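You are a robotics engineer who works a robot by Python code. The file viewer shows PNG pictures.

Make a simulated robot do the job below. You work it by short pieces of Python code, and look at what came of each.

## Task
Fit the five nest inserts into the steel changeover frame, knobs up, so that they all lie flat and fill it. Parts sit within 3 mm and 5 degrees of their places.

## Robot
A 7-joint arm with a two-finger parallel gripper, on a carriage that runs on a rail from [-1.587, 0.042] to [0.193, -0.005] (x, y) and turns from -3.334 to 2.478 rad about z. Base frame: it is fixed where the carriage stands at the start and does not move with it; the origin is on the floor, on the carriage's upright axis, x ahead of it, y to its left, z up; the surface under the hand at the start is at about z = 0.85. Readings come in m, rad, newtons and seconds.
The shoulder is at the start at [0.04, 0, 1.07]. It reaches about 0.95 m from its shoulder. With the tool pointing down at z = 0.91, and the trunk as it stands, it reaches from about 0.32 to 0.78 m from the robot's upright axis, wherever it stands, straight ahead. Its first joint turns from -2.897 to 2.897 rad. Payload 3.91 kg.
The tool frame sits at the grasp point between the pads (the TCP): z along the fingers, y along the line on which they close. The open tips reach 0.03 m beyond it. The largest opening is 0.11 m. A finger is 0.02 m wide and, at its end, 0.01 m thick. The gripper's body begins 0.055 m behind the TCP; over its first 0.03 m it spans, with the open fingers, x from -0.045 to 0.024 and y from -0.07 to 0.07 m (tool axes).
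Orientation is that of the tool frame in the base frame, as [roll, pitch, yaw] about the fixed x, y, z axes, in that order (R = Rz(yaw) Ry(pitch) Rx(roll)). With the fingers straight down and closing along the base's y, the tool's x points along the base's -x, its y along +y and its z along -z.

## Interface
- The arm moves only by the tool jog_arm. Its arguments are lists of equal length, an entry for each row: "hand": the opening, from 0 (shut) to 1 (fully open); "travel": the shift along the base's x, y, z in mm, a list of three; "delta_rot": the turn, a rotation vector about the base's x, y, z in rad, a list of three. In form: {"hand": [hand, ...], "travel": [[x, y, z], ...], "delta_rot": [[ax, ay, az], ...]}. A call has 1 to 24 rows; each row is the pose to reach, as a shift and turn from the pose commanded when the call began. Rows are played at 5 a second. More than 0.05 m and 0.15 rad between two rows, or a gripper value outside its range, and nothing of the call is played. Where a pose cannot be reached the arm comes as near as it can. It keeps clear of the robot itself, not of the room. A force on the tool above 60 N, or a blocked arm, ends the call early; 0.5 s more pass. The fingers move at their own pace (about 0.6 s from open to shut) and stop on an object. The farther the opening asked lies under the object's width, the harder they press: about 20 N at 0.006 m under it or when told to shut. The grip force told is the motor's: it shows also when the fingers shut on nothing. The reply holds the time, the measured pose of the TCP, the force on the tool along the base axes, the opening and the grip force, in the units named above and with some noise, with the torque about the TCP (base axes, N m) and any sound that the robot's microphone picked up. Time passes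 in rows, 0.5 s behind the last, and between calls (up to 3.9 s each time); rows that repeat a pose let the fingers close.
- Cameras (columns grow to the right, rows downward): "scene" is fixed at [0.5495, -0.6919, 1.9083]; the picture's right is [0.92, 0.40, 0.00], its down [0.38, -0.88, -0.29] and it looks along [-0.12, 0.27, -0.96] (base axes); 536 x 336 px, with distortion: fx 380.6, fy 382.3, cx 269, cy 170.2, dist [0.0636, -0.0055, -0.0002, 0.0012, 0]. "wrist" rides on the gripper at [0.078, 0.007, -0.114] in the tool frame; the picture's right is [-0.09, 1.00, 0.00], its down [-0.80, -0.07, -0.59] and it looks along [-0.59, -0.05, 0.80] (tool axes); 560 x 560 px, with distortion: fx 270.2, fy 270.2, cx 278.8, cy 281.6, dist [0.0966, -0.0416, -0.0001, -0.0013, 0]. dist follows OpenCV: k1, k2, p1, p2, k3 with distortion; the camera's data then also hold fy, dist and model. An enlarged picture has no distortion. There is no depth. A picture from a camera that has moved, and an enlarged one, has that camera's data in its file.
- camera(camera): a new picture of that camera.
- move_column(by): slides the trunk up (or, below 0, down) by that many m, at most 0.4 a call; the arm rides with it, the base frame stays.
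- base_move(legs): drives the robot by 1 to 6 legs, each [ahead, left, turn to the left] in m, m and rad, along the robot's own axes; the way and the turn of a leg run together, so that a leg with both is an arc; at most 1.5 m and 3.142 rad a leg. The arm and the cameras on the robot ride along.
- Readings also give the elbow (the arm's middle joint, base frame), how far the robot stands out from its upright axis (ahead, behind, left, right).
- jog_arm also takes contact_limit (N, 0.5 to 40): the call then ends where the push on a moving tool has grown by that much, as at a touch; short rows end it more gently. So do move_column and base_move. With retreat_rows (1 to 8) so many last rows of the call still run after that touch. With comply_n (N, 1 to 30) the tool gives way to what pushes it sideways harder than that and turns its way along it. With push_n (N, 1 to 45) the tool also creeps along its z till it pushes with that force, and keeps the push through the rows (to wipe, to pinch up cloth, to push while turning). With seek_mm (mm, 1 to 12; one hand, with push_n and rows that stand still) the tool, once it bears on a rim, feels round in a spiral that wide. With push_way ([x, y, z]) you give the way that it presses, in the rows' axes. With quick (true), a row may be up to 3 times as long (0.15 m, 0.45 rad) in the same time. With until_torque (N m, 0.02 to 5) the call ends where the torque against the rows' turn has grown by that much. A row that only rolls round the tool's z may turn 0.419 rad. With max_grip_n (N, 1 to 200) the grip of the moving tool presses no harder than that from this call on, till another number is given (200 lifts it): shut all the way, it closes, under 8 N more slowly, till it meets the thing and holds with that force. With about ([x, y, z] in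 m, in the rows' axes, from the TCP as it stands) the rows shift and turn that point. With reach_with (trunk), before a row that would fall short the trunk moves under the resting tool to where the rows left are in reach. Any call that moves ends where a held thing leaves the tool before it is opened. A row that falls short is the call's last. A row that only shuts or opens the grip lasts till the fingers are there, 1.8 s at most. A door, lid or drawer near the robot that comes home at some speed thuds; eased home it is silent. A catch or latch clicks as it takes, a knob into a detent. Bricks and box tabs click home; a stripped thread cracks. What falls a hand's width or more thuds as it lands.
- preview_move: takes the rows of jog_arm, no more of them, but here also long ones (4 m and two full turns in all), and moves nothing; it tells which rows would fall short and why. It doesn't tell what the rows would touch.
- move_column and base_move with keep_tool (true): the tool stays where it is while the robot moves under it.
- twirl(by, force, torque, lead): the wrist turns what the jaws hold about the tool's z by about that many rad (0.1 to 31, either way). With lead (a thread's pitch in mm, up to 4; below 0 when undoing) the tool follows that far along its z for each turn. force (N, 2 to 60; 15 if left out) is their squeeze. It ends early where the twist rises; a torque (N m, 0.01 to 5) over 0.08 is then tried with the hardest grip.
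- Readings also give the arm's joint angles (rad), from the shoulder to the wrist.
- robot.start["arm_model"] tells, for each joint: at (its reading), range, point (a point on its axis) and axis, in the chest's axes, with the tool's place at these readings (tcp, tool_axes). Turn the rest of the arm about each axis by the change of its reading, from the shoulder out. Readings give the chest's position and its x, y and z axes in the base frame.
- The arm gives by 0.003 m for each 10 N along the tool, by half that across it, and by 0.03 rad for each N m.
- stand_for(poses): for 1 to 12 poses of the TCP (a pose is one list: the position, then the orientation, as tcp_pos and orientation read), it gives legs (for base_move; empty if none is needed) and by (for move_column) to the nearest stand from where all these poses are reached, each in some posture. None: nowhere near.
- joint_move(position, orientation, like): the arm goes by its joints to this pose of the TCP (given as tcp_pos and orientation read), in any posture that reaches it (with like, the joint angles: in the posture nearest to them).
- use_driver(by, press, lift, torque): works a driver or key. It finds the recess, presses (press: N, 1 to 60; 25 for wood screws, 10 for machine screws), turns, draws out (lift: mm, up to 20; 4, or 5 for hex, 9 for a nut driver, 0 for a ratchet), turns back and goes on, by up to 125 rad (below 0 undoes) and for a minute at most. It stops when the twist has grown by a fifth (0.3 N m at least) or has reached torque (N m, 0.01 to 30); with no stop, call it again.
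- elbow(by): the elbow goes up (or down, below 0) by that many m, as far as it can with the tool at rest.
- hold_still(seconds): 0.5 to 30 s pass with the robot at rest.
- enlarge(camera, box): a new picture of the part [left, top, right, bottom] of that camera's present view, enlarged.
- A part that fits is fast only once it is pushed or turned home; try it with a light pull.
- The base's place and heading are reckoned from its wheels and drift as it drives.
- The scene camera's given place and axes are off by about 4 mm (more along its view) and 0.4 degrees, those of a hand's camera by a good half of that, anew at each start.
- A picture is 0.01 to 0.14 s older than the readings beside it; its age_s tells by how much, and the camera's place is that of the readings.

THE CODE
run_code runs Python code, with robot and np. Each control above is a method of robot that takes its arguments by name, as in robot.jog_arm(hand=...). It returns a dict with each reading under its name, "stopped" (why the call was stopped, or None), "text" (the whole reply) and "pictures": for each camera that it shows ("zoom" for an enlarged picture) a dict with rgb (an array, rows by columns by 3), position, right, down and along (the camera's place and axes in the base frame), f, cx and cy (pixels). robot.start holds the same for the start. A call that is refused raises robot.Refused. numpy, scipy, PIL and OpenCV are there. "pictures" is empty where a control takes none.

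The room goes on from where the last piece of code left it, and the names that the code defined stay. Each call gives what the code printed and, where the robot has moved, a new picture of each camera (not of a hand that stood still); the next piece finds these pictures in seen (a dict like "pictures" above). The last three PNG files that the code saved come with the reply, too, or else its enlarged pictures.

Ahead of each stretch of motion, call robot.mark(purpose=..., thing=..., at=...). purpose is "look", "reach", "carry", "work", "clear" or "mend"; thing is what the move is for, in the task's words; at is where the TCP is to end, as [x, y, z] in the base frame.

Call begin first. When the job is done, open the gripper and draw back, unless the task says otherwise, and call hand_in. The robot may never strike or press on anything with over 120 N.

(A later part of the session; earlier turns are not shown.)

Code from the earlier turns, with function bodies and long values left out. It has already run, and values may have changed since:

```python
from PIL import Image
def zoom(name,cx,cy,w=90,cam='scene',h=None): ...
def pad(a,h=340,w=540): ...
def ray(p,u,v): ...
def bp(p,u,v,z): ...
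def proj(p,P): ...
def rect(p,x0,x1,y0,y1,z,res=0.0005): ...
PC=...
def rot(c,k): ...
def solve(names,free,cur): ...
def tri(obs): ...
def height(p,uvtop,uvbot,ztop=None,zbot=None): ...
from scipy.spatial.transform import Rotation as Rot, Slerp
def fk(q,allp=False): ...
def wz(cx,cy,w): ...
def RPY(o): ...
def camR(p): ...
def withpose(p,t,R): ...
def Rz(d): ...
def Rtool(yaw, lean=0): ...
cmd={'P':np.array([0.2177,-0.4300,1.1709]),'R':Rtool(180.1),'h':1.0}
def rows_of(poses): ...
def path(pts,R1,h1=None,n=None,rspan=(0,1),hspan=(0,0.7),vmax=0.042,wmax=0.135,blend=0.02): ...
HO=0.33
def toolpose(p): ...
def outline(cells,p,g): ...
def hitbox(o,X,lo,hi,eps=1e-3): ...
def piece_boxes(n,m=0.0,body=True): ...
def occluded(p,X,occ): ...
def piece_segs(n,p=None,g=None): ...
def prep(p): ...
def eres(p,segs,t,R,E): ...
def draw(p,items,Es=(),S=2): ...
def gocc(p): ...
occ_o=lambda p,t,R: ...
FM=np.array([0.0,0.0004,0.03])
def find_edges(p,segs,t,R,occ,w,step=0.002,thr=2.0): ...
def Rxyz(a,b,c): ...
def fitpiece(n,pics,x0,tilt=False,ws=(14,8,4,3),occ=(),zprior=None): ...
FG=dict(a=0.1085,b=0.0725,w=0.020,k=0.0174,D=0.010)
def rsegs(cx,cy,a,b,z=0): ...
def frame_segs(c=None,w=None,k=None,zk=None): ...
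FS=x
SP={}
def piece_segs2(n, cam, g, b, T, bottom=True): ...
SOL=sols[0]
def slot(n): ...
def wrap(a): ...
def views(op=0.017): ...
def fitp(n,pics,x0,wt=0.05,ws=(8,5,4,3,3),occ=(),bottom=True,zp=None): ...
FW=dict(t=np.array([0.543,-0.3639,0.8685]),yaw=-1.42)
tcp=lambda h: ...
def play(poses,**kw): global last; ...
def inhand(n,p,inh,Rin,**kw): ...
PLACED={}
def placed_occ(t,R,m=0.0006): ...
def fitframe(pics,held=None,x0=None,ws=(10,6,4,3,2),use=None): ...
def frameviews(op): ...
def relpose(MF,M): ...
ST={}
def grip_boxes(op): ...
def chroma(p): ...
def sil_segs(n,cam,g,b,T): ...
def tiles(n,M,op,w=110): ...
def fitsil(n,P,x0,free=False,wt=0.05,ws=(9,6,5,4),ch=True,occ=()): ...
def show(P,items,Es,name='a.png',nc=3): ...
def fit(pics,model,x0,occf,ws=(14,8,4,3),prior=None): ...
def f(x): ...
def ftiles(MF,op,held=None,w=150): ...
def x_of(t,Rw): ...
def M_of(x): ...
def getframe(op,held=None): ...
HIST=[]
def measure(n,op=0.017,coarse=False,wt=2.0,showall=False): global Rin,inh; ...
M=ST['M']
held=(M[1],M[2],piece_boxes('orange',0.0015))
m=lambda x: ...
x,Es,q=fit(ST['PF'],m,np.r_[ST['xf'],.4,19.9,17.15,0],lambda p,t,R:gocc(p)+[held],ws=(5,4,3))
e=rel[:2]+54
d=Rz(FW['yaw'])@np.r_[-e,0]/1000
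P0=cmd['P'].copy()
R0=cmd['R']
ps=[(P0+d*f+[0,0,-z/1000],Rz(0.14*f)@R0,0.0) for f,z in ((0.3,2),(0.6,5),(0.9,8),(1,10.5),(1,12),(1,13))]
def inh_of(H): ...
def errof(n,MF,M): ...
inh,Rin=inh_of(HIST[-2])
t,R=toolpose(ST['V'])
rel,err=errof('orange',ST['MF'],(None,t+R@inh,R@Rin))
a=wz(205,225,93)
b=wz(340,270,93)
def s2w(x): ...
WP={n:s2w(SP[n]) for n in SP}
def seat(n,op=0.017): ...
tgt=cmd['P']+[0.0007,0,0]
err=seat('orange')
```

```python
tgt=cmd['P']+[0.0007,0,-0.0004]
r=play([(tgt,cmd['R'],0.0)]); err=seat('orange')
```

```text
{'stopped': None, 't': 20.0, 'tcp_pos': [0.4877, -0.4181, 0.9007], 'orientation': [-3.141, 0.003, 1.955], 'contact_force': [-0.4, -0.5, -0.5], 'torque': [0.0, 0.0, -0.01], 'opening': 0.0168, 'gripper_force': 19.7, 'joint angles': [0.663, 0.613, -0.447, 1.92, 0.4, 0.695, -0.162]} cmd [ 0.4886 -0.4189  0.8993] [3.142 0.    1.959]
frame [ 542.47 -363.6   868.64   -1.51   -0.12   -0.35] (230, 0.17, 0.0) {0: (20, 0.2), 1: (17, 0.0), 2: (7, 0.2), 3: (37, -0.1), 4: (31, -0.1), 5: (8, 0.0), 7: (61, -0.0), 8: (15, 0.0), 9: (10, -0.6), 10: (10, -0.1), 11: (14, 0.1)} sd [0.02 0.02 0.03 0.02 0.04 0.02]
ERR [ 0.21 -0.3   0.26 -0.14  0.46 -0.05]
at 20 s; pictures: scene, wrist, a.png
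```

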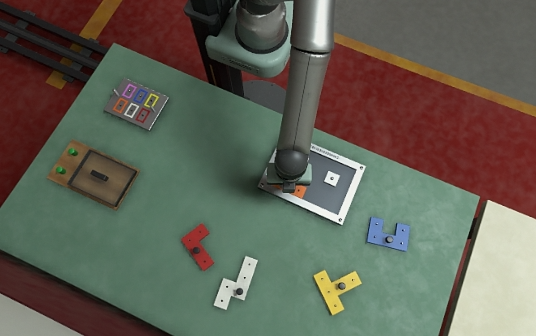

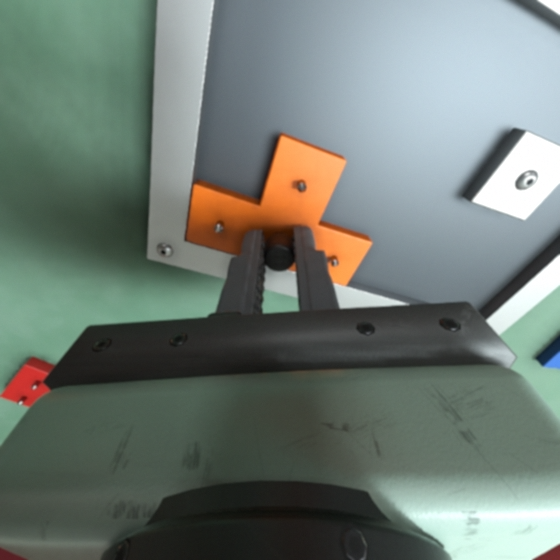

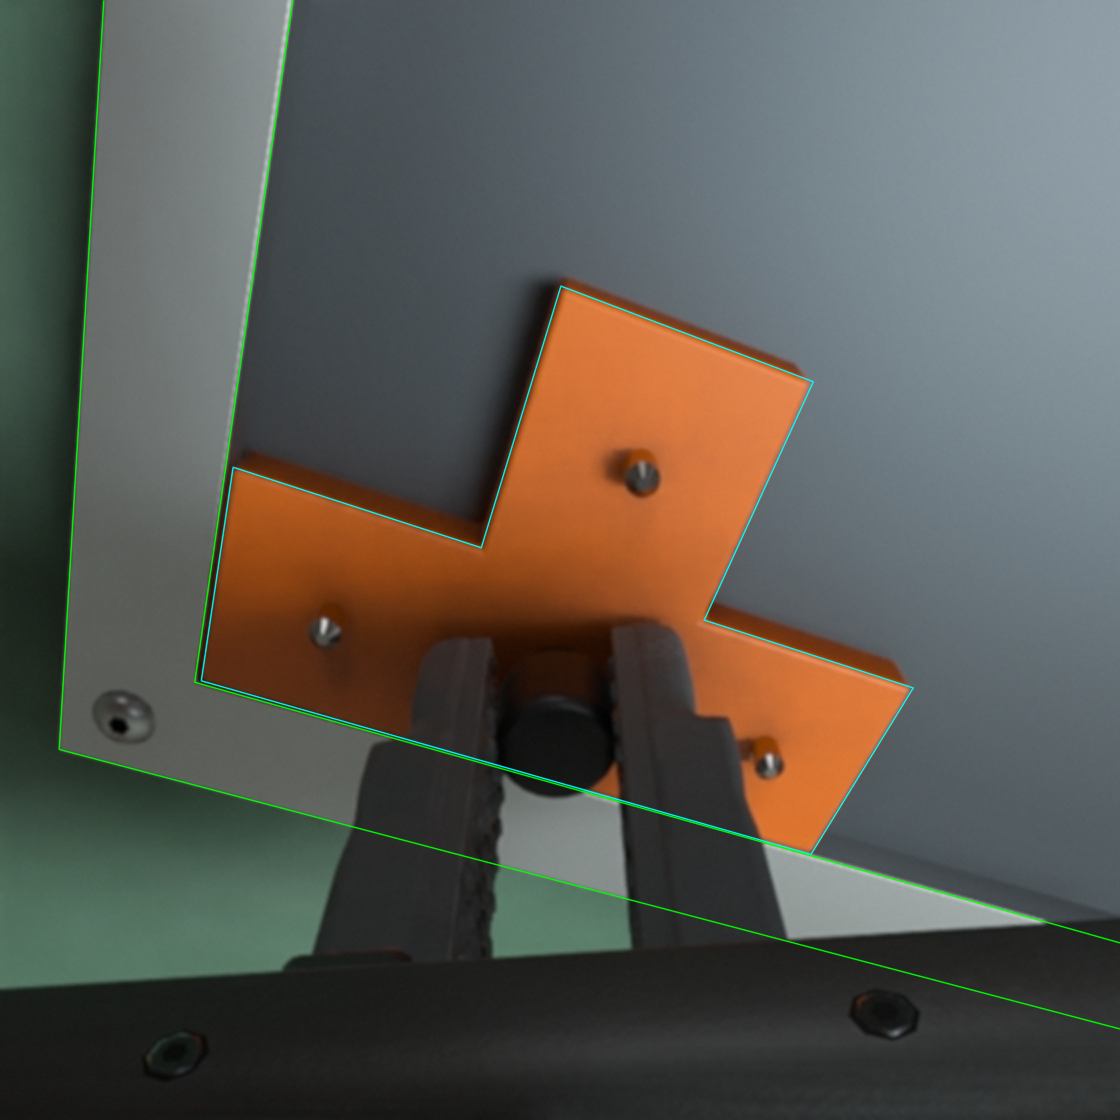

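```python
PLACED['orange']=np.r_[ST['rel'][:2],0,ST['rel'][3]]
def ppath(pts,R1,h1=None,piv=np.array([0,0,0.03]),**kw):
    # path of the fingertips' middle
    sv=cmd['P'].copy();cmd['P']=sv+cmd['R']@piv
    try: ps=path(pts,R1,h1,**kw)
    finally: cmd['P']=sv
    return [(P-R@piv,R,h) for P,R,h in ps]
def tip(): return cmd['P']+cmd['R']@[0,0,0.03]
def release_and_reach(prev,n,yaw,lean,h=0.012):
    Rg=Rtool(yaw,lean);K=WP[n][0]
    robot.mark(purpose='clear',thing=prev+' nest insert',at=(cmd['P']+[0,0,0.04]).tolist())
    r=play([(cmd['P'],cmd['R'],HO)])
    ps=ppath([tip()+[0,0,0.045],K+[0,0,0.055],K+[0,0,h]],Rg,rspan=(0.1,0.85),blend=0.02,vmax=0.038);print(len(ps))
    robot.mark(purpose='reach',thing=n+' nest insert',at=(ps[-1][0]-[0,0,h-0.004]).tolist())
    return play(ps)
def locate(n,op=0.036):
    global inh,Rin
    V=wz(280,205,300);V['op']=op;t,R=toolpose(V)
    x,Es,q,M=fitp(n,[V],np.r_[WP[n][0]*1000,WP[n][1],0,0],wt=20,ws=(20,14,10,6,4,3))
    inh,Rin=R.T@(M[1]-t),R.T@M[2]
    d=M[1]-(t+R@FM);print(n,x.round(2),q,'knob base - tips',(d*1000).round(2))
    Image.fromarray(draw(V,[(*M,(0,255,255))],Es)).save('a.png');ST.update(x=x,V=V,M=M)
    return d
r=release_and_reach('orange','yellow',125,13)
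d=locate('yellow')
```

```text
{'stopped': None, 't': 20.6, 'tcp_pos': [0.4886, -0.4174, 0.9007], 'orientation': [-3.141, 0.003, 1.955], 'contact_force': [0.9, -0.3, 0.2], 'torque': [0.0, -0.03, -0.03], 'opening': 0.0358, 'gripper_force': 0.0, 'joint angles': [0.663, 0.616, -0.447, 1.92, 0.401, 0.691, -0.162]} cmd [ 0.4886 -0.4189  0.8993] [3.142 0.    1.959]
['mean force: [0.04, 0.2, 0.03]']
12
{'stopped': None, 't': 23.4, 'tcp_pos': [0.7172, -0.6008, 0.9011], 'orientation': [-3.139, 0.224, 2.181], 'contact_force': [0.0, -0.3, -0.6], 'torque': [0.0, 0.03, -0.02], 'opening': 0.0358, 'gripper_force': 0.0, 'joint angles': [0.771, 1.227, -0.372, 0.66, 0.374, 1.072, -0.045]} cmd [ 0.7169 -0.6023  0.8992] [3.142 0.227 2.182]
yellow [ 719.86 -607.44  858.54  -41.28   -0.03   -0.02] (214, 0.63, 0.23) knob base - tips [  0.08  -2.42 -13.38]
at 23 s; pictures: scene, wrist, a.png
```

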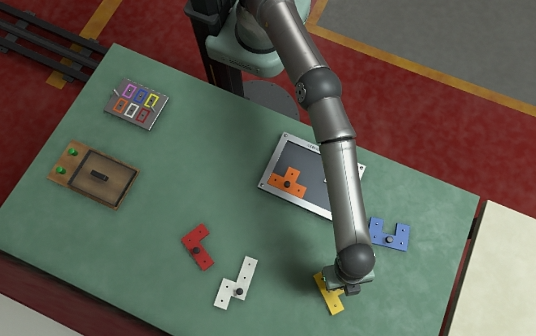

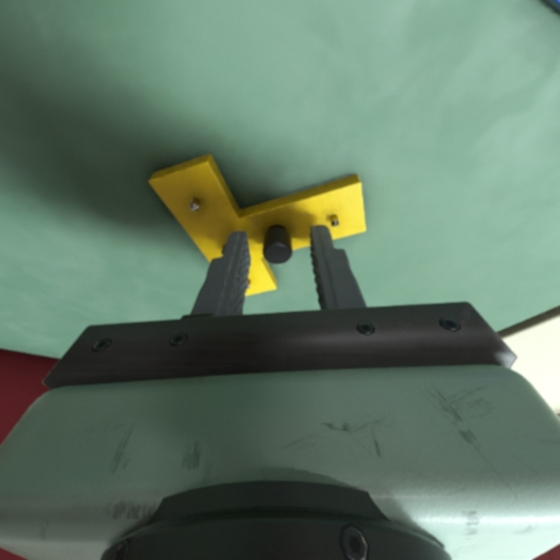

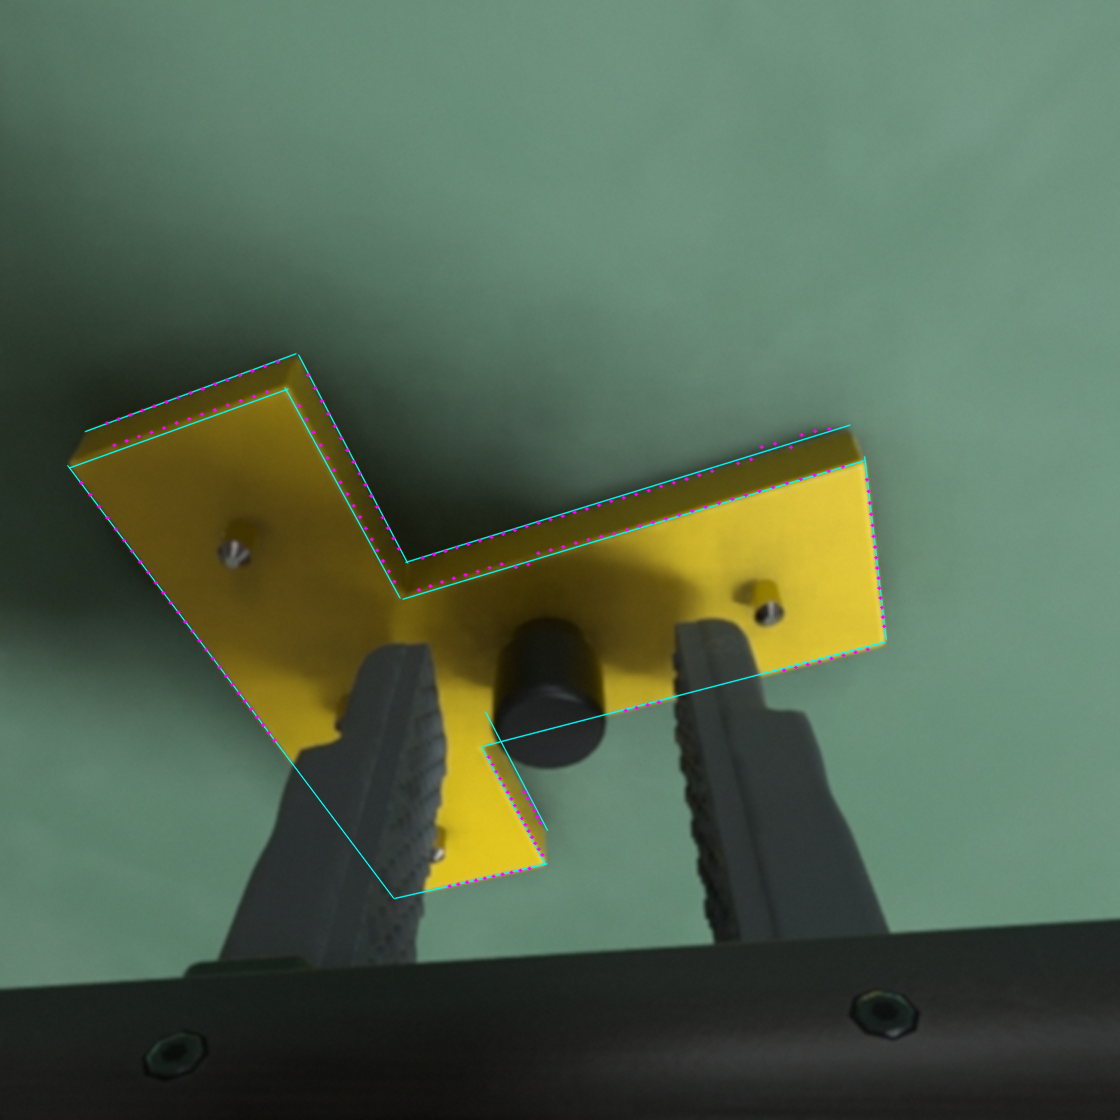

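```python
def grasp(n,d,h,lean=0):
    global inh,Rin
    out=-cmd['R'][:,0]*[1,1,0]*0.005*np.tan(np.radians(lean))
    tgt=cmd['P']+d+out+[0,0,h]
    robot.mark(purpose='reach',thing=n+' nest insert',at=tgt.tolist())
    r=play(path([tgt],cmd['R'],n=3),contact_limit=6)
    if r['stopped']: return r
    r=play([(cmd['P'],cmd['R'],0.0)]*2)
    V=wz(280,205,300);V['op']=0.017;t,R=toolpose(V)
    x0=np.r_[(t+R@FM-out)[:2]*1000,(t+R@FM)[2]*1000-h*1000-0.5,ST['x'][3],0,0]
    x,Es,q,M=fitp(n,[V],x0,wt=20,ws=(10,6,4,3))
    P=tiles(n,M,0.017);x,Es,q,M=fitsil(n,P,x,ch=False,wt=10,ws=(7,5,4,3));inh,Rin=R.T@(M[1]-t),R.T@M[2]
    print(n,x.round(2),q,fit.by,'\n in hand',(inh*1000).round(2),'tips above plate',((t+R@FM-M[1])*1000).round(2))
    ST.update(x=x,V=V,M=M,P=P);show(P,[(*M,(0,255,255))],Es)
    return r
r=grasp('yellow',d,0.0036,13)
```

```text
{'stopped': None, 't': 24.5, 'tcp_pos': [0.7182, -0.6043, 0.891], 'orientation': [-3.14, 0.224, 2.181], 'contact_force': [-0.1, 0.0, 1.5], 'torque': [0.02, 0.0, 0.02], 'opening': 0.0358, 'gripper_force': 0.1, 'joint angles': [0.778, 1.251, -0.37, 0.635, 0.374, 1.07, -0.042]} cmd [ 0.7176 -0.6057  0.8894] [3.142 0.227 2.182]
{'stopped': None, 't': 25.2, 'tcp_pos': [0.7183, -0.6042, 0.891], 'orientation': [-3.14, 0.226, 2.181], 'contact_force': [0.4, 0.3, 2.4], 'torque': [-0.03, -0.01, -0.05], 'opening': 0.0169, 'gripper_force': 19.9, 'joint angles': [0.778, 1.251, -0.37, 0.637, 0.374, 1.066, -0.042]} cmd [ 0.7176 -0.6057  0.8894] [3.142 0.227 2.182]
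['mean force: [-0.04, -0.22, 2.41]']
yellow [ 721.76 -609.09  858.06  -41.59    0.12   -0.33    0.29    9.3 ] (238, 0.17, 0.0) {0: (61, 0.1), 1: (4, -0.6), 2: (12, 0.7), 3: (24, -0.4), 4: (26, -0.0), 5: (57, -0.2), 6: (38, 0.1), 7: (16, 0.2)} 
 in hand [ 1.16  0.37 33.72] tips above plate [ 0.19 -0.23  3.89]
at 25 s; pictures: scene, wrist, a.png
```

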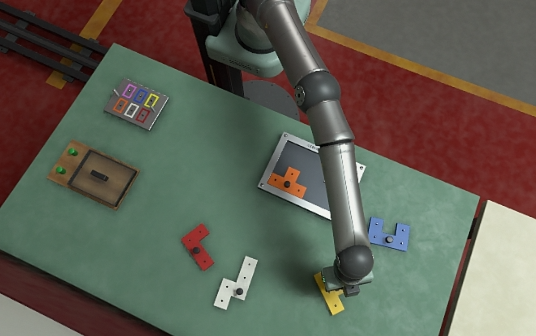

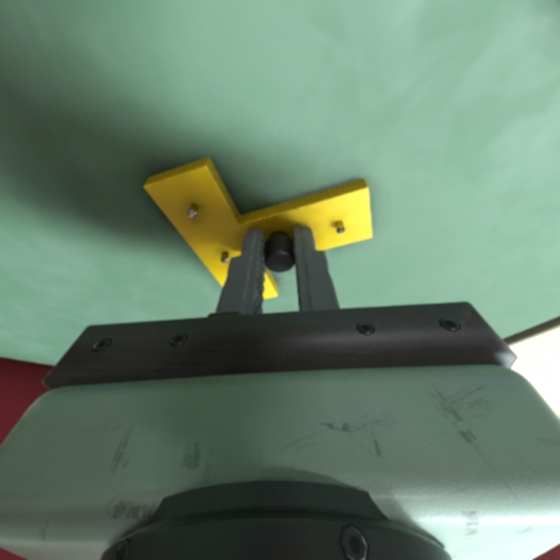

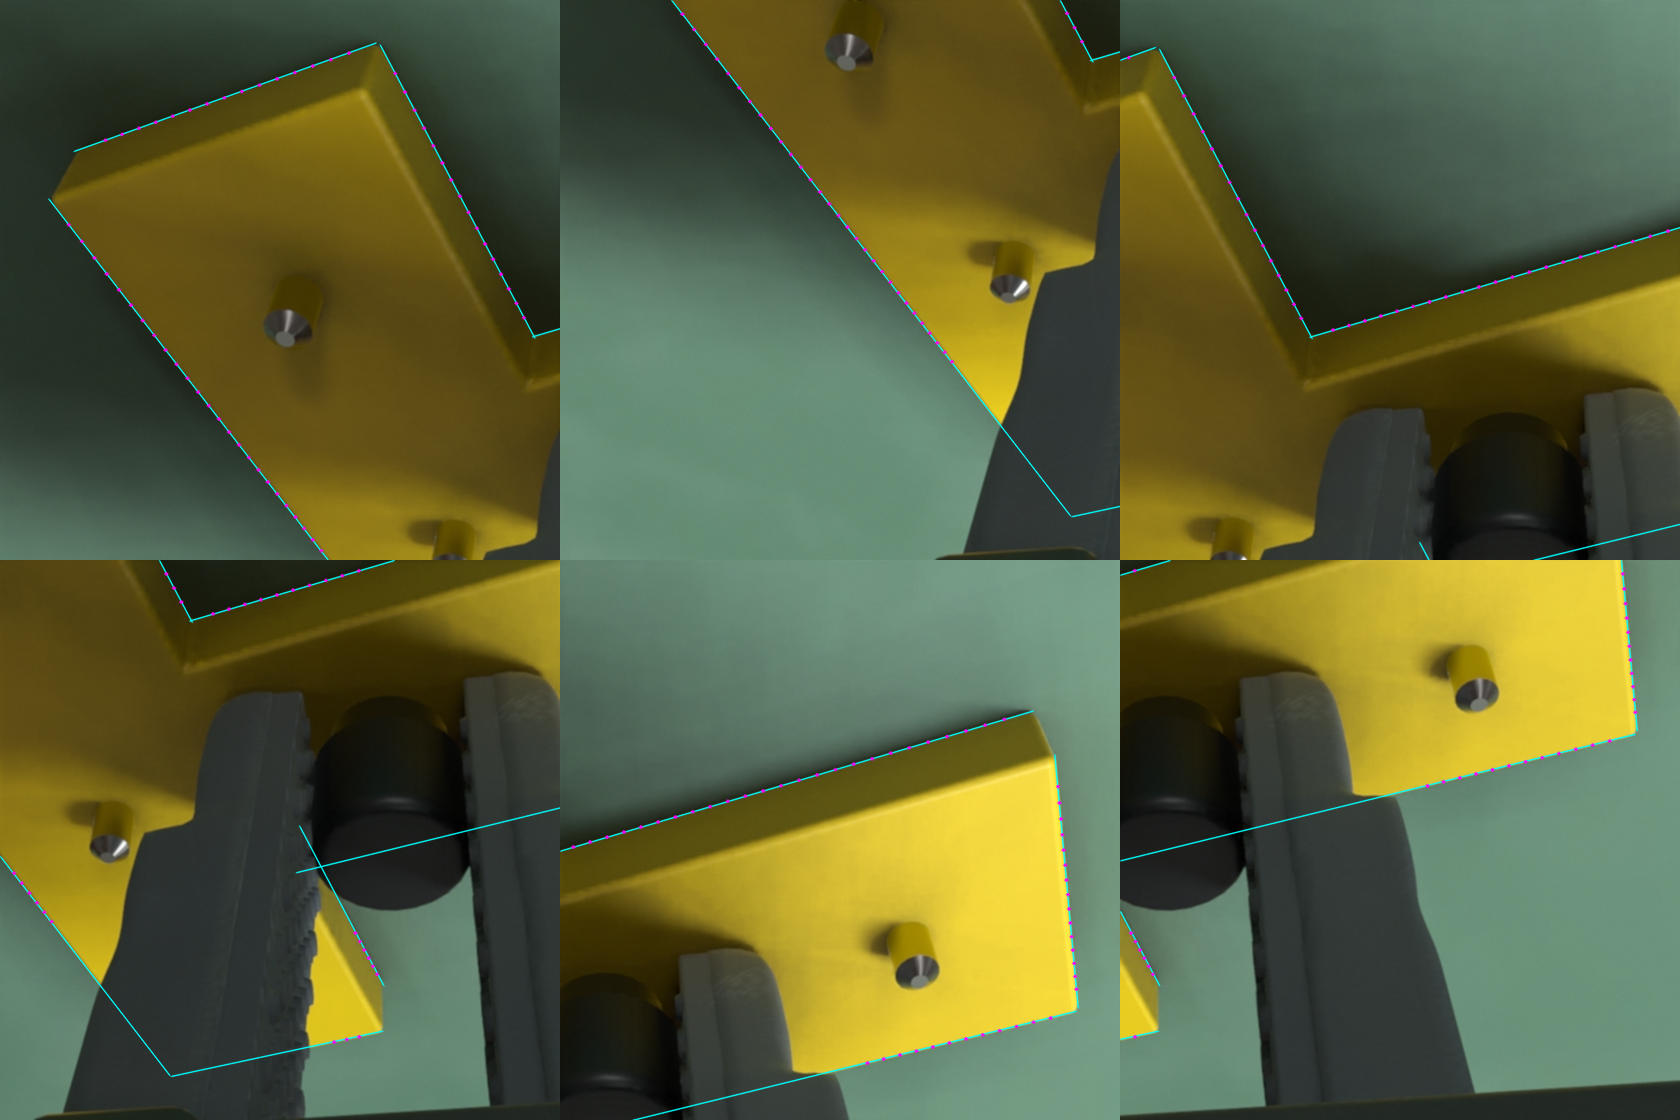

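```python
FC=np.array([0.5435,-0.3658,0.867])   # frame centre in commanded coordinates
def clearance(n,ps):
    X=np.concatenate([np.linspace(a,b,20) for a,b in piece_segs(n)]+[np.c_[np.array(PC[n][0])*.036+o,np.zeros(len(PC[n][0]))] for o in [(a,b) for a in (-.012,0,.012) for b in (-.012,0,.012)]])-[0,0,.01]
    out=[]
    for P,R,_ in ps:
        Y=((X@(R@Rin).T+P+R@inh)-FC)@Rz(FW['yaw']);h=np.where((abs(Y[:,0])<.135)&(abs(Y[:,1])<.099),0,-.019)
        for k in PLACED:
            i,j,q=SOL[k]
            for c in rot(PC[k][0],q):
                cc=(np.array(c)+[i-2.5,j-1.5])*.036;kb=c==(0,0)
                h=np.where(np.linalg.norm(Y[:,:2]-cc,axis=1)<(.015 if kb else .011),np.maximum(h,.021 if kb else .008),h)
        out.append(round((Y[:,2]-h).min()*1000))
    return out
def plan_carry(n,hover=0.0125,top=0.040,lift=0.04,off=(0,0),vmax=0.03,wmax=0.11,turn=None,rspan=(0.08,0.85)):
    t,R=toolpose(ST['V']);s,sy=slot(n)
    dy=wrap(FW['yaw']+sy-ST['x'][3]) if turn is None else turn
    R1=Rz(dy)@cmd['R'];K0=cmd['P']+cmd['R']@inh;K=FC+Rz(FW['yaw'])@(s+[off[0]/1000,off[1]/1000,0])
    ps=ppath([K0+[0,0,lift],K+[0,0,top],K+[0,0,hover]],R1,piv=inh,rspan=rspan,blend=0.02,vmax=vmax,wmax=wmax)
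    print(len(ps),'turn',round(dy,1),'clear',clearance(n,ps),robot.preview_move(**rows_of(ps[:24]))['text'])
    return ps
ps=plan_carry('yellow',top=0.043)
if min(clearance('yellow',ps)[2:-1])>=4:
    robot.mark(purpose='carry',thing='yellow nest insert',at=(ps[-1][0]-[0,0,0.0125]).tolist())
    r=play(ps)
    if not r['stopped']: err=measure('yellow',showall=True)
```

```text
16 turn -49.8 clear [6, 26, 38, 40, 41, 42, 25, 26, 19, 20, 8, 9, 11, 28, 10, 2] every row is in reach
{'stopped': None, 't': 28.8, 'tcp_pos': [0.4908, -0.3377, 0.9144], 'orientation': [-3.141, 0.227, 1.31], 'contact_force': [0.1, -0.5, -1.6], 'torque': [0.04, 0.0, -0.04], 'opening': 0.0169, 'gripper_force': 20.5, 'joint angles': [0.152, 0.522, -0.78, 2.215, 0.4, 0.443, 0.644]} cmd [ 0.4913 -0.3401  0.9126] [3.142 0.227 1.312]
yellow [ 488.11 -341.59  881.67  -91.39   -0.3    -0.19    0.3     9.3 ] (240, 0.11, 0.0) {0: (61, 0.1), 1: (4, 0.0), 2: (12, 0.4), 3: (24, -0.1), 4: (26, -0.1), 5: (59, -0.2), 6: (38, 0.0), 7: (16, 0.3)} 
 in hand [ 1.19  0.36 33.71] [13.4  12.75  0.5 ]
frame [ 542.12 -362.8   868.62   -1.29   -0.22   -0.04] (543, 0.48, 0.16) {0: (67, 1.0), 1: (20, 0.0), 2: (106, -0.4), 4: (57, -0.6), 5: (1, -0.3), 6: (135, 0.5), 7: (90, -0.2), 8: (15, -1.1), 9: (18, -1.9), 10: (15, -2.2), 11: (19, 0.0)} sd [0.03 0.02 0.02 0.01 0.03 0.03]
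ERR (x,y,z,yaw,tx,ty) [-0.46  1.93 13.17 -0.1  -0.08 -0.16]
at 29 s; pictures: scene, wrist, a.png, b.png, c.png
```

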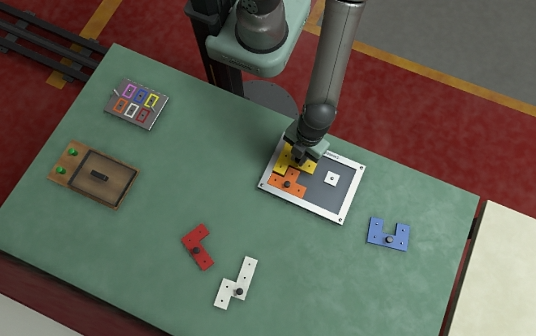

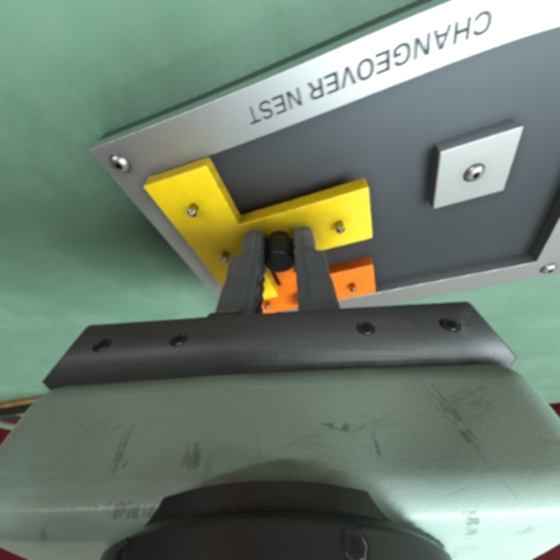

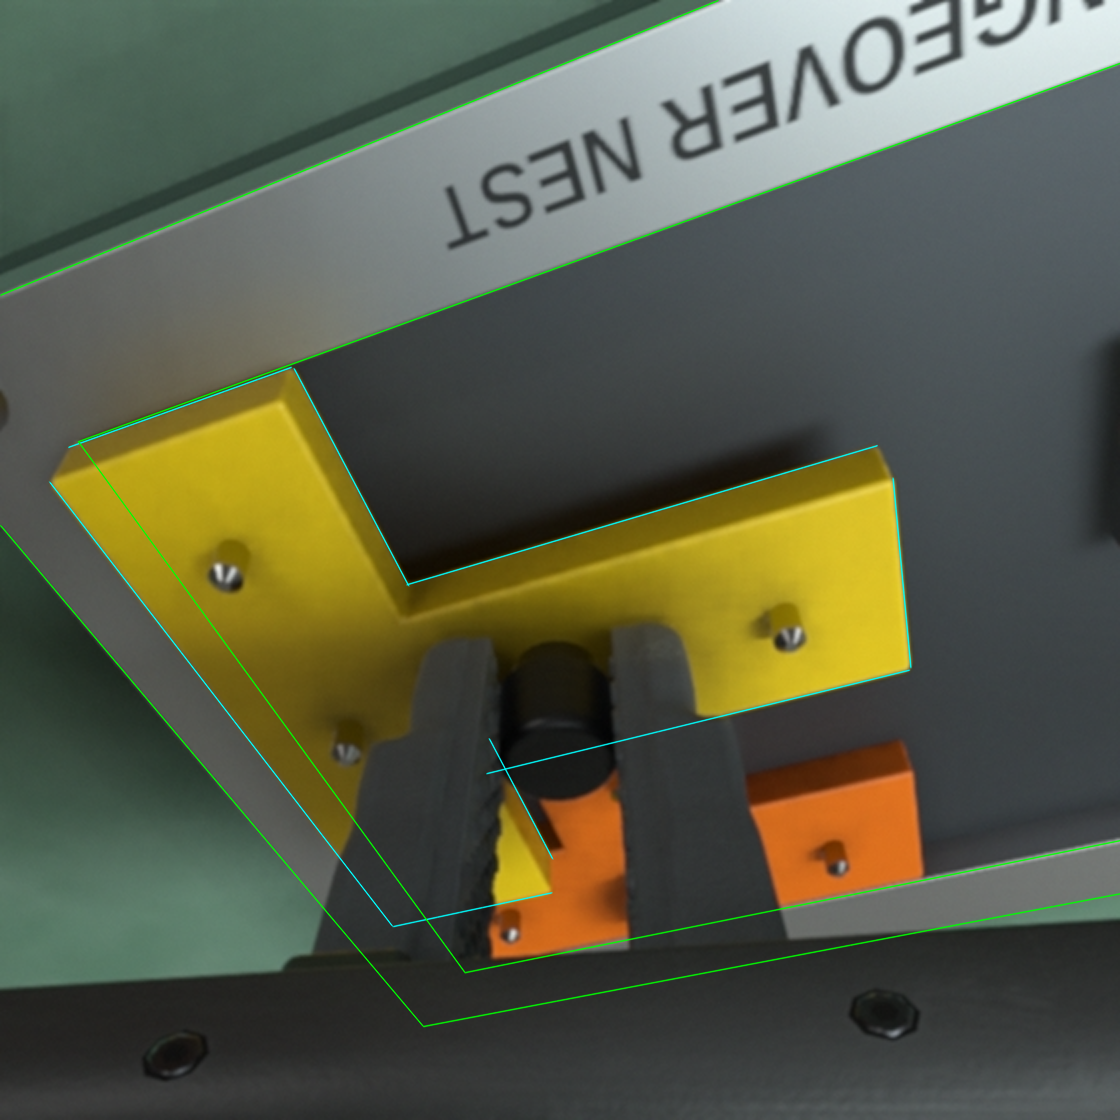

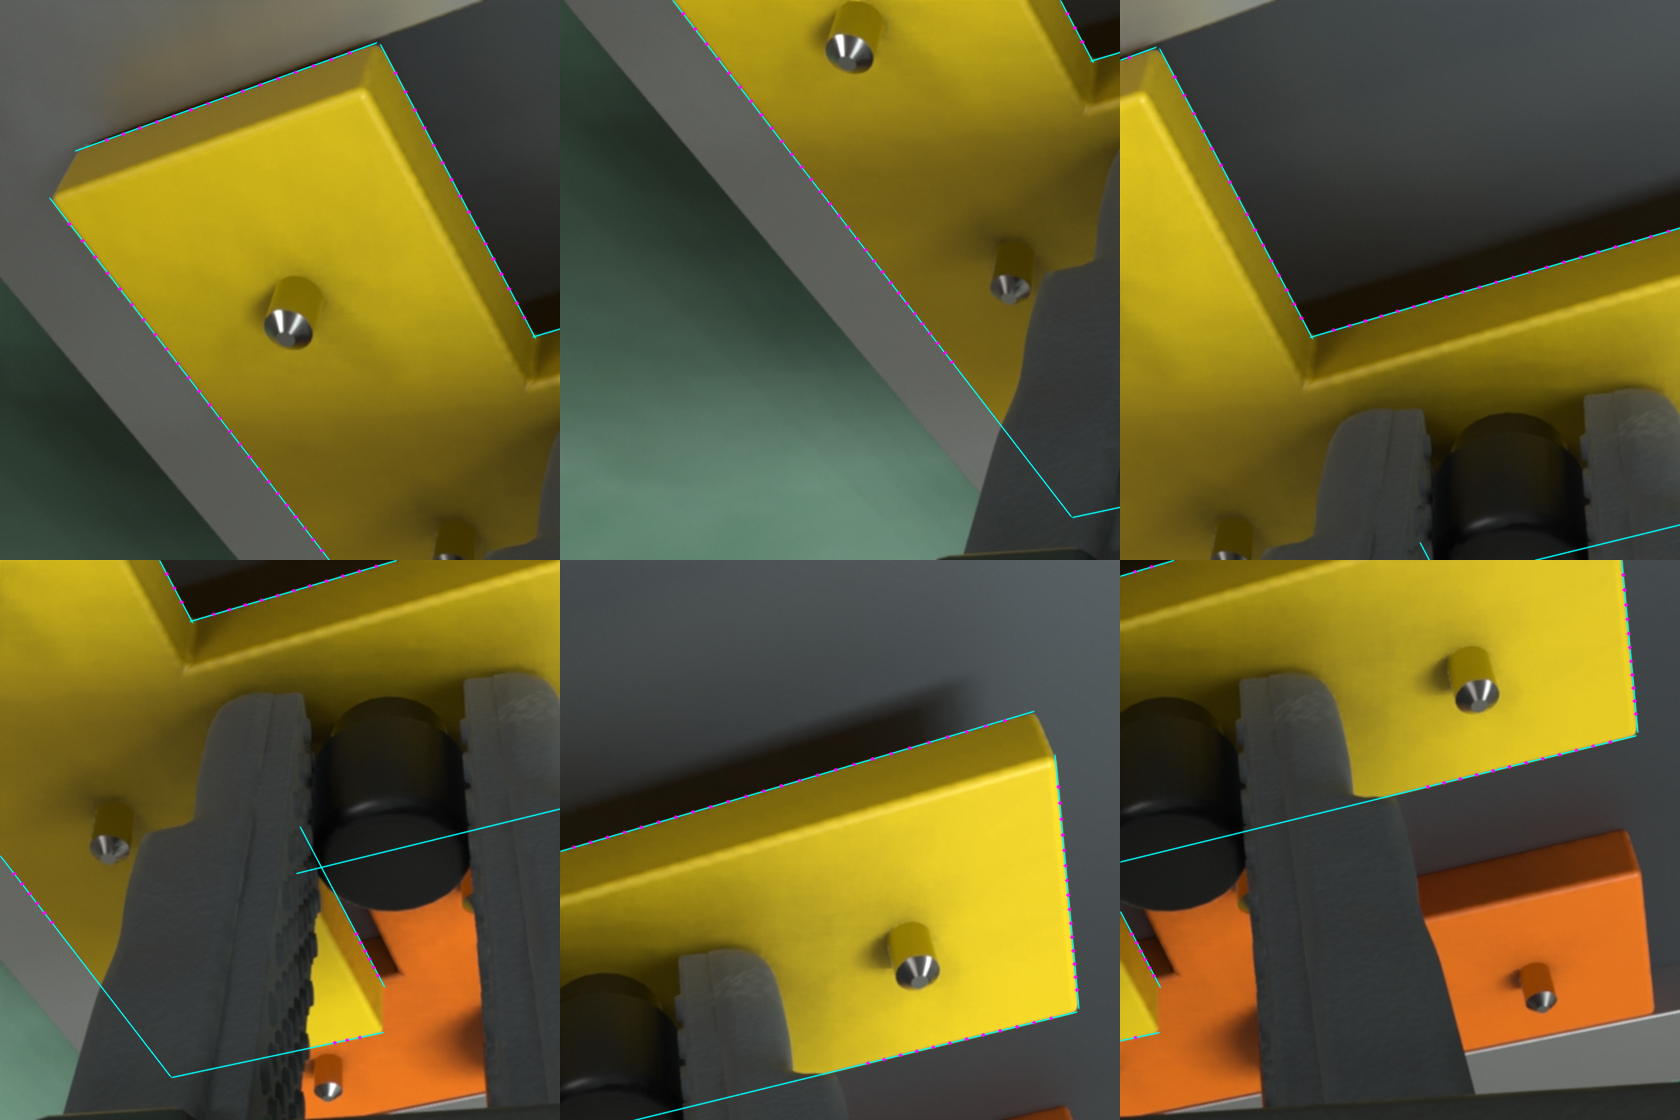

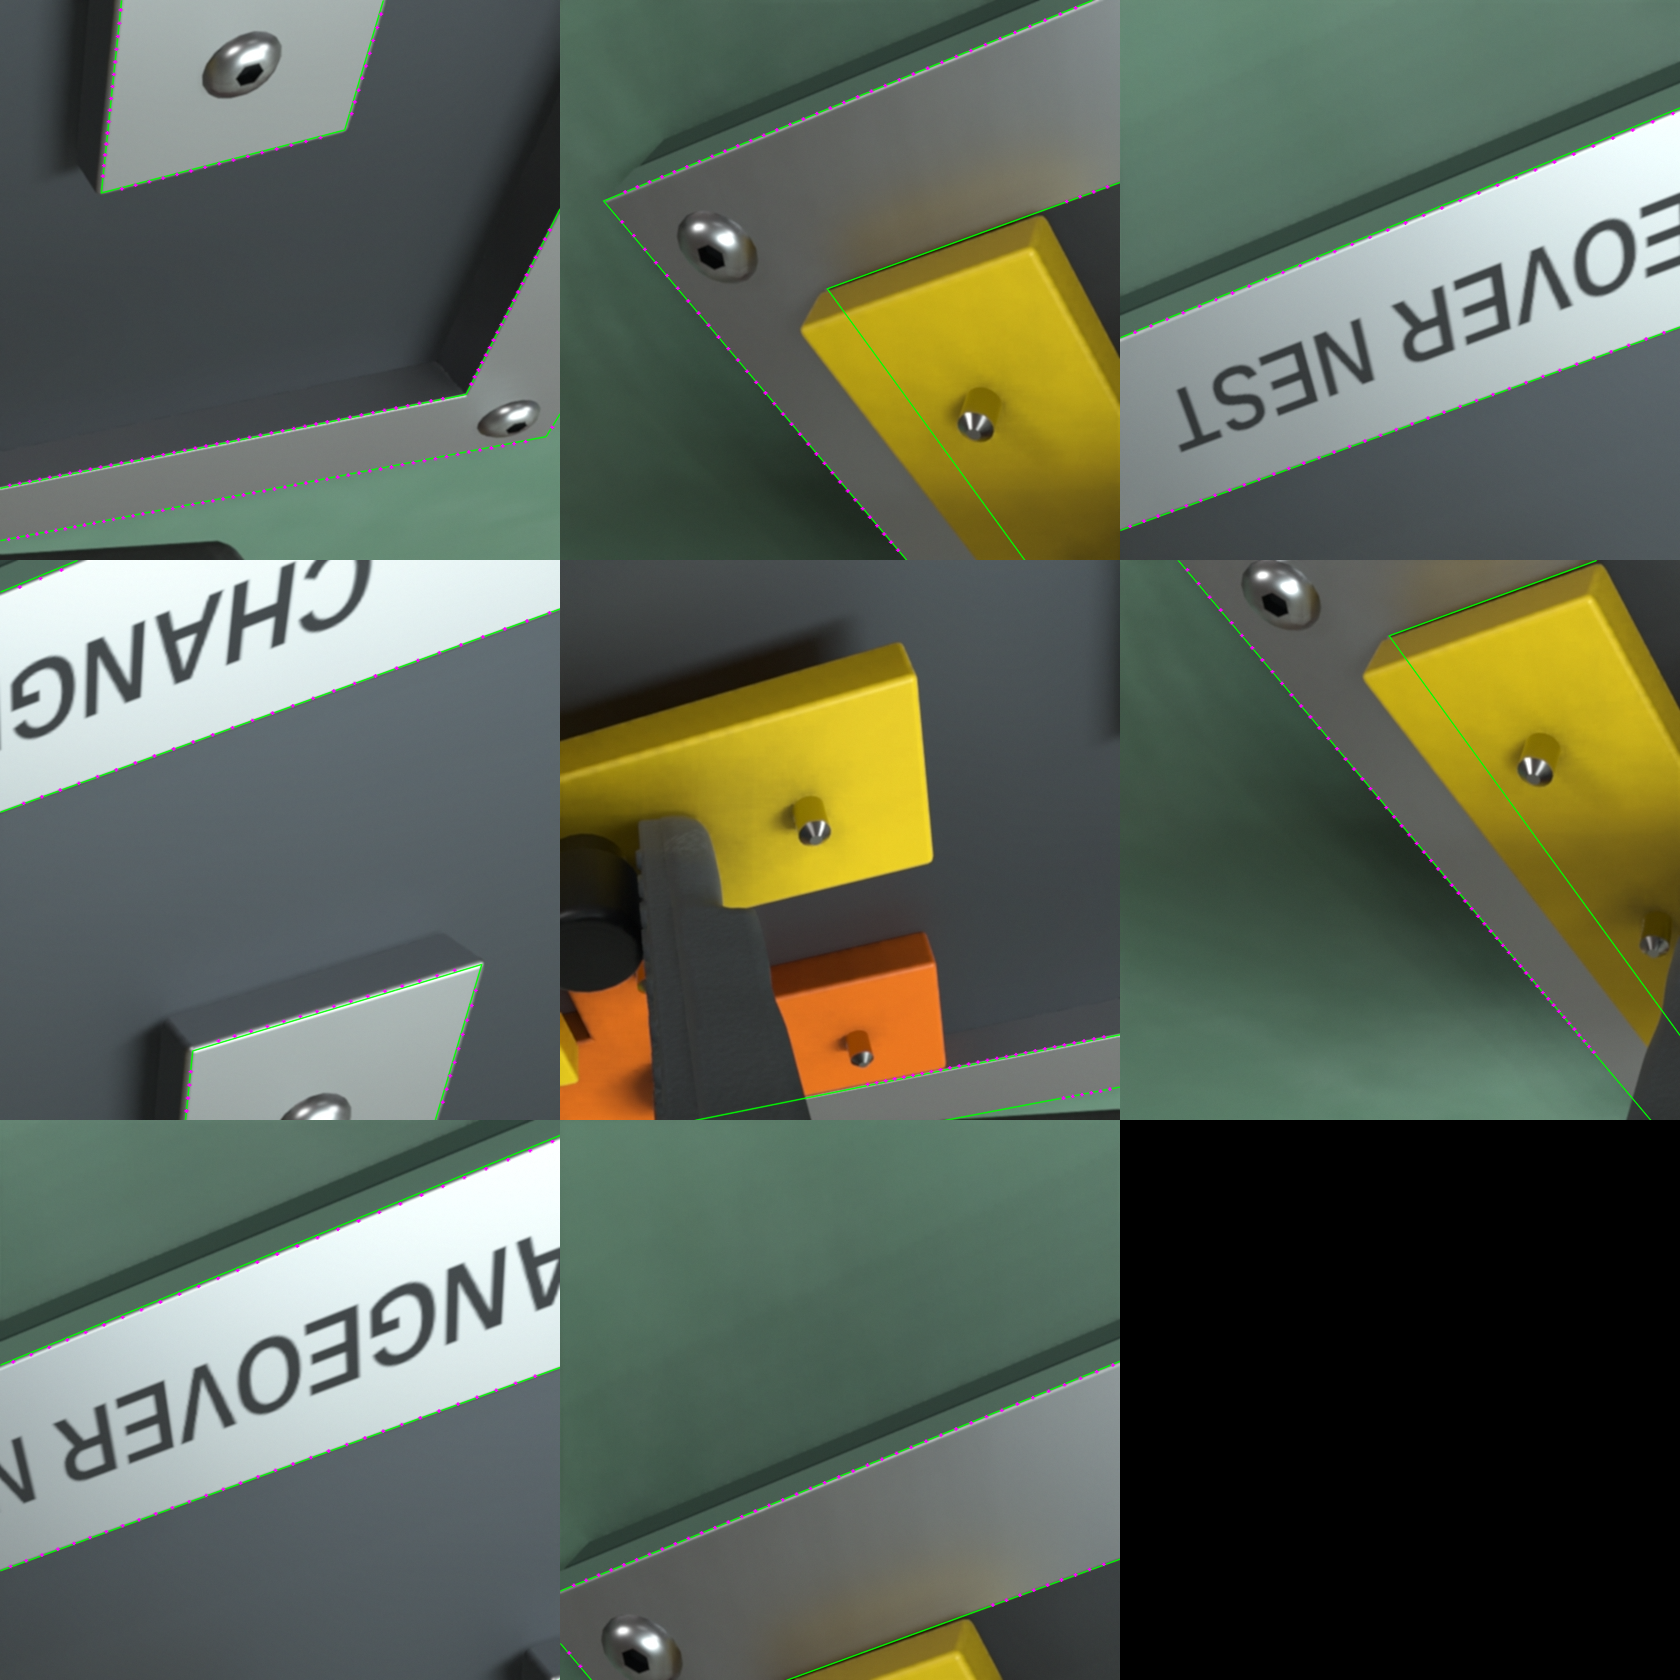

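```python
def adjust(err,z,goal=(0,0),n=2,tilt=False,**kw):
    d=Rz(FW['yaw'])@np.r_[goal[0]-err[0],goal[1]-err[1],z-err[2]]/1000
    dR=Rz(-err[3])
    if tilt: dR=Rot.from_rotvec([-err[4],-err[5],0],degrees=True).as_matrix()@dR
    return play(ppath([cmd['P']+cmd['R']@inh+d],dR@cmd['R'],piv=inh,n=n),**kw)
r=adjust(err,11.0,(0.1,-0.1),contact_limit=5); err=seat('yellow')
```

```text
{'stopped': None, 't': 29.7, 'tcp_pos': [0.4916, -0.3401, 0.9114], 'orientation': [-3.141, 0.225, 1.31], 'contact_force': [0.2, 0.4, -0.5], 'torque': [-0.01, -0.01, 0.01], 'opening': 0.0169, 'gripper_force': 19.9, 'joint angles': [0.164, 0.531, -0.77, 2.208, 0.405, 0.442, 0.637]} cmd [ 0.4918 -0.3422  0.9104] [3.142 0.227 1.314]
frame [ 542.31 -364.37  868.28   -1.43   -0.22   -0.19] (504, 0.48, 0.14) {0: (68, 0.9), 1: (19, 0.1), 2: (127, -0.3), 4: (55, -0.7), 6: (88, 1.0), 7: (81, -0.1), 8: (15, -1.2), 9: (18, -1.7), 10: (15, -2.3), 11: (18, -0.0)} sd [0.03 0.02 0.02 0.01 0.03 0.03]
ERR [ 0.6  -0.74 11.16 -0.09 -0.09 -0.17]
at 30 s; pictures: scene, wrist, a.png
```

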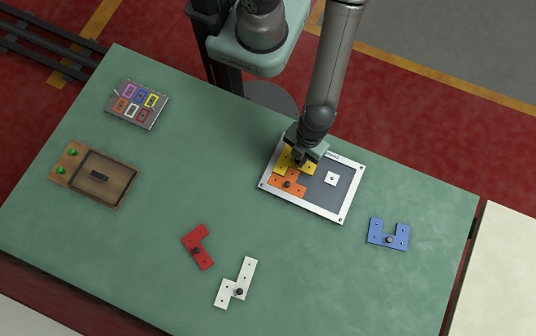

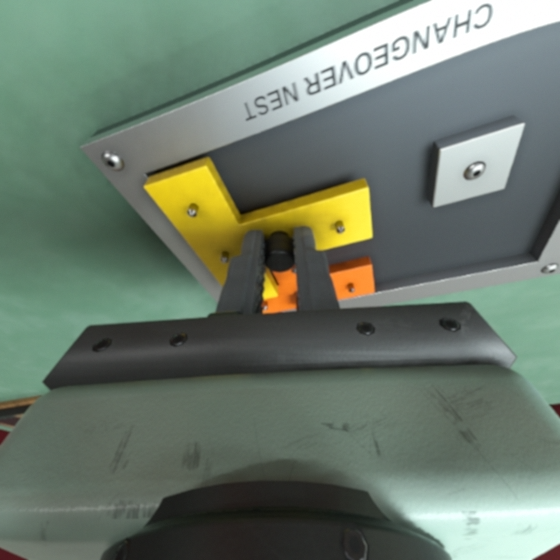

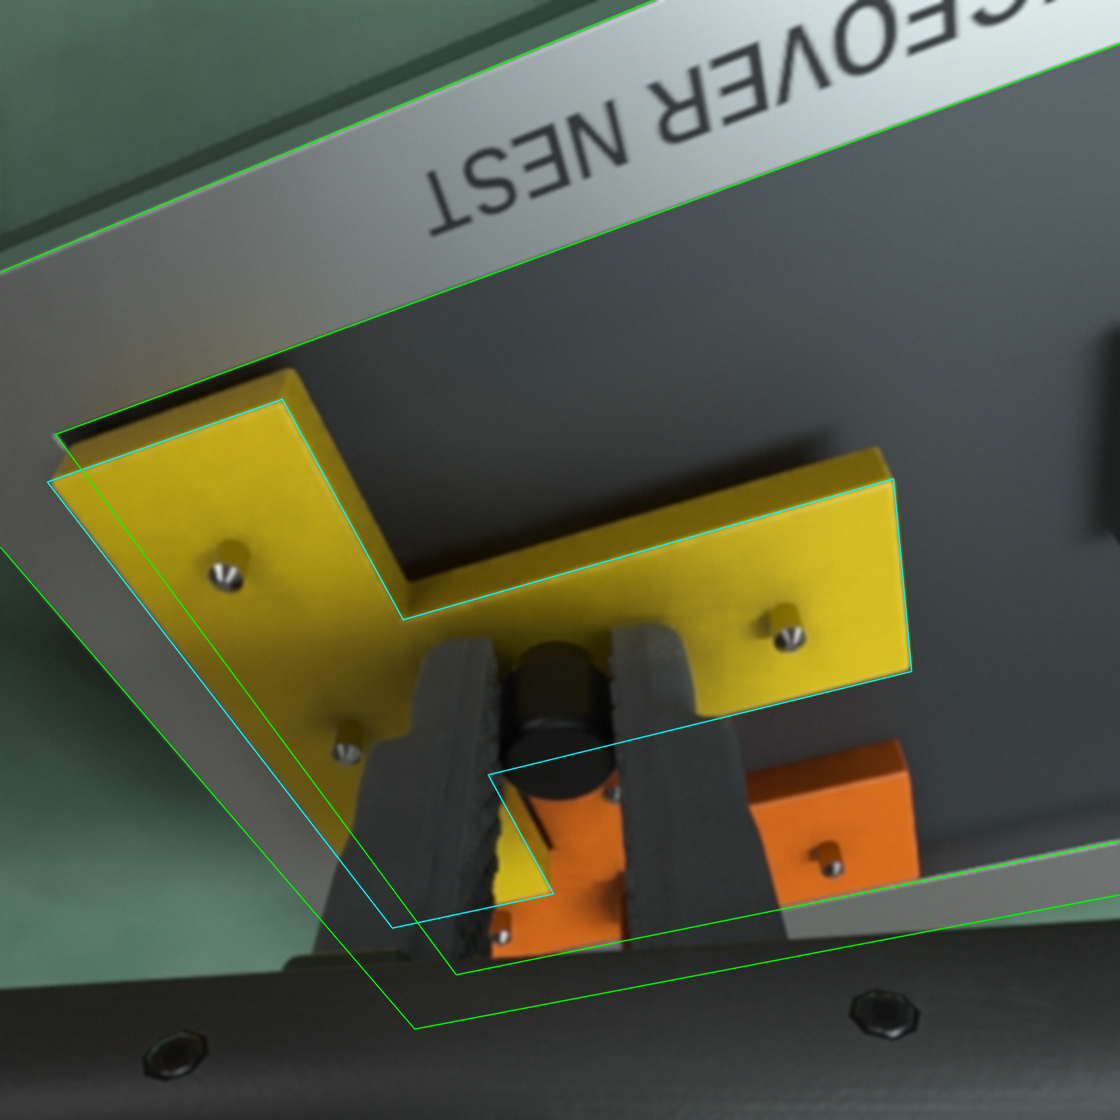

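```python
def insert(err,corr,zend=-0.5,lim=5):
    d=Rz(FW['yaw'])@np.r_[corr,0]/1000;P0=cmd['P'].copy();R0=cmd['R'];D=err[2]-zend
    ps=[(P0+d+[0,0,-z/1000],R0,0.0) for z in (0.5,2,4.5,7.5,D-1.5,D)]
    r=play(ps,contact_limit=lim)
    if r['stopped']:
        import re;k=int(re.search(r'row (\d+)',r['stopped']).group(1));cmd['P']=(ps[k-1][0]+(ps[k-2][0] if k>1 else P0))/2
    return r
r=insert(err,[-0.45,0.55]); err=seat('yellow')
```

```text
{'stopped': None, 't': 31.2, 'tcp_pos': [0.492, -0.3399, 0.9008], 'orientation': [-3.141, 0.227, 1.31], 'contact_force': [0.9, 0.8, 2.8], 'torque': [-0.05, 0.01, 0.02], 'opening': 0.0169, 'gripper_force': 19.9, 'joint angles': [0.195, 0.55, -0.735, 2.211, 0.428, 0.412, 0.618]} cmd [ 0.4913 -0.3416  0.8988] [3.142 0.227 1.314]
frame [ 543.34 -363.51  869.25   -1.26   -0.29   -0.19] (429, 0.49, 0.2) {0: (54, 0.4), 1: (8, 0.1), 2: (124, -0.2), 4: (15, -1.7), 6: (79, 0.5), 7: (84, -0.2), 8: (15, -1.6), 9: (18, -1.8), 10: (15, -2.1), 11: (17, -0.4)} sd [0.04 0.02 0.02 0.01 0.03 0.04]
ERR [-0.35 -1.28 -0.14 -0.06 -0.13 -0.25]
at 31 s; pictures: scene, wrist, a.png
```

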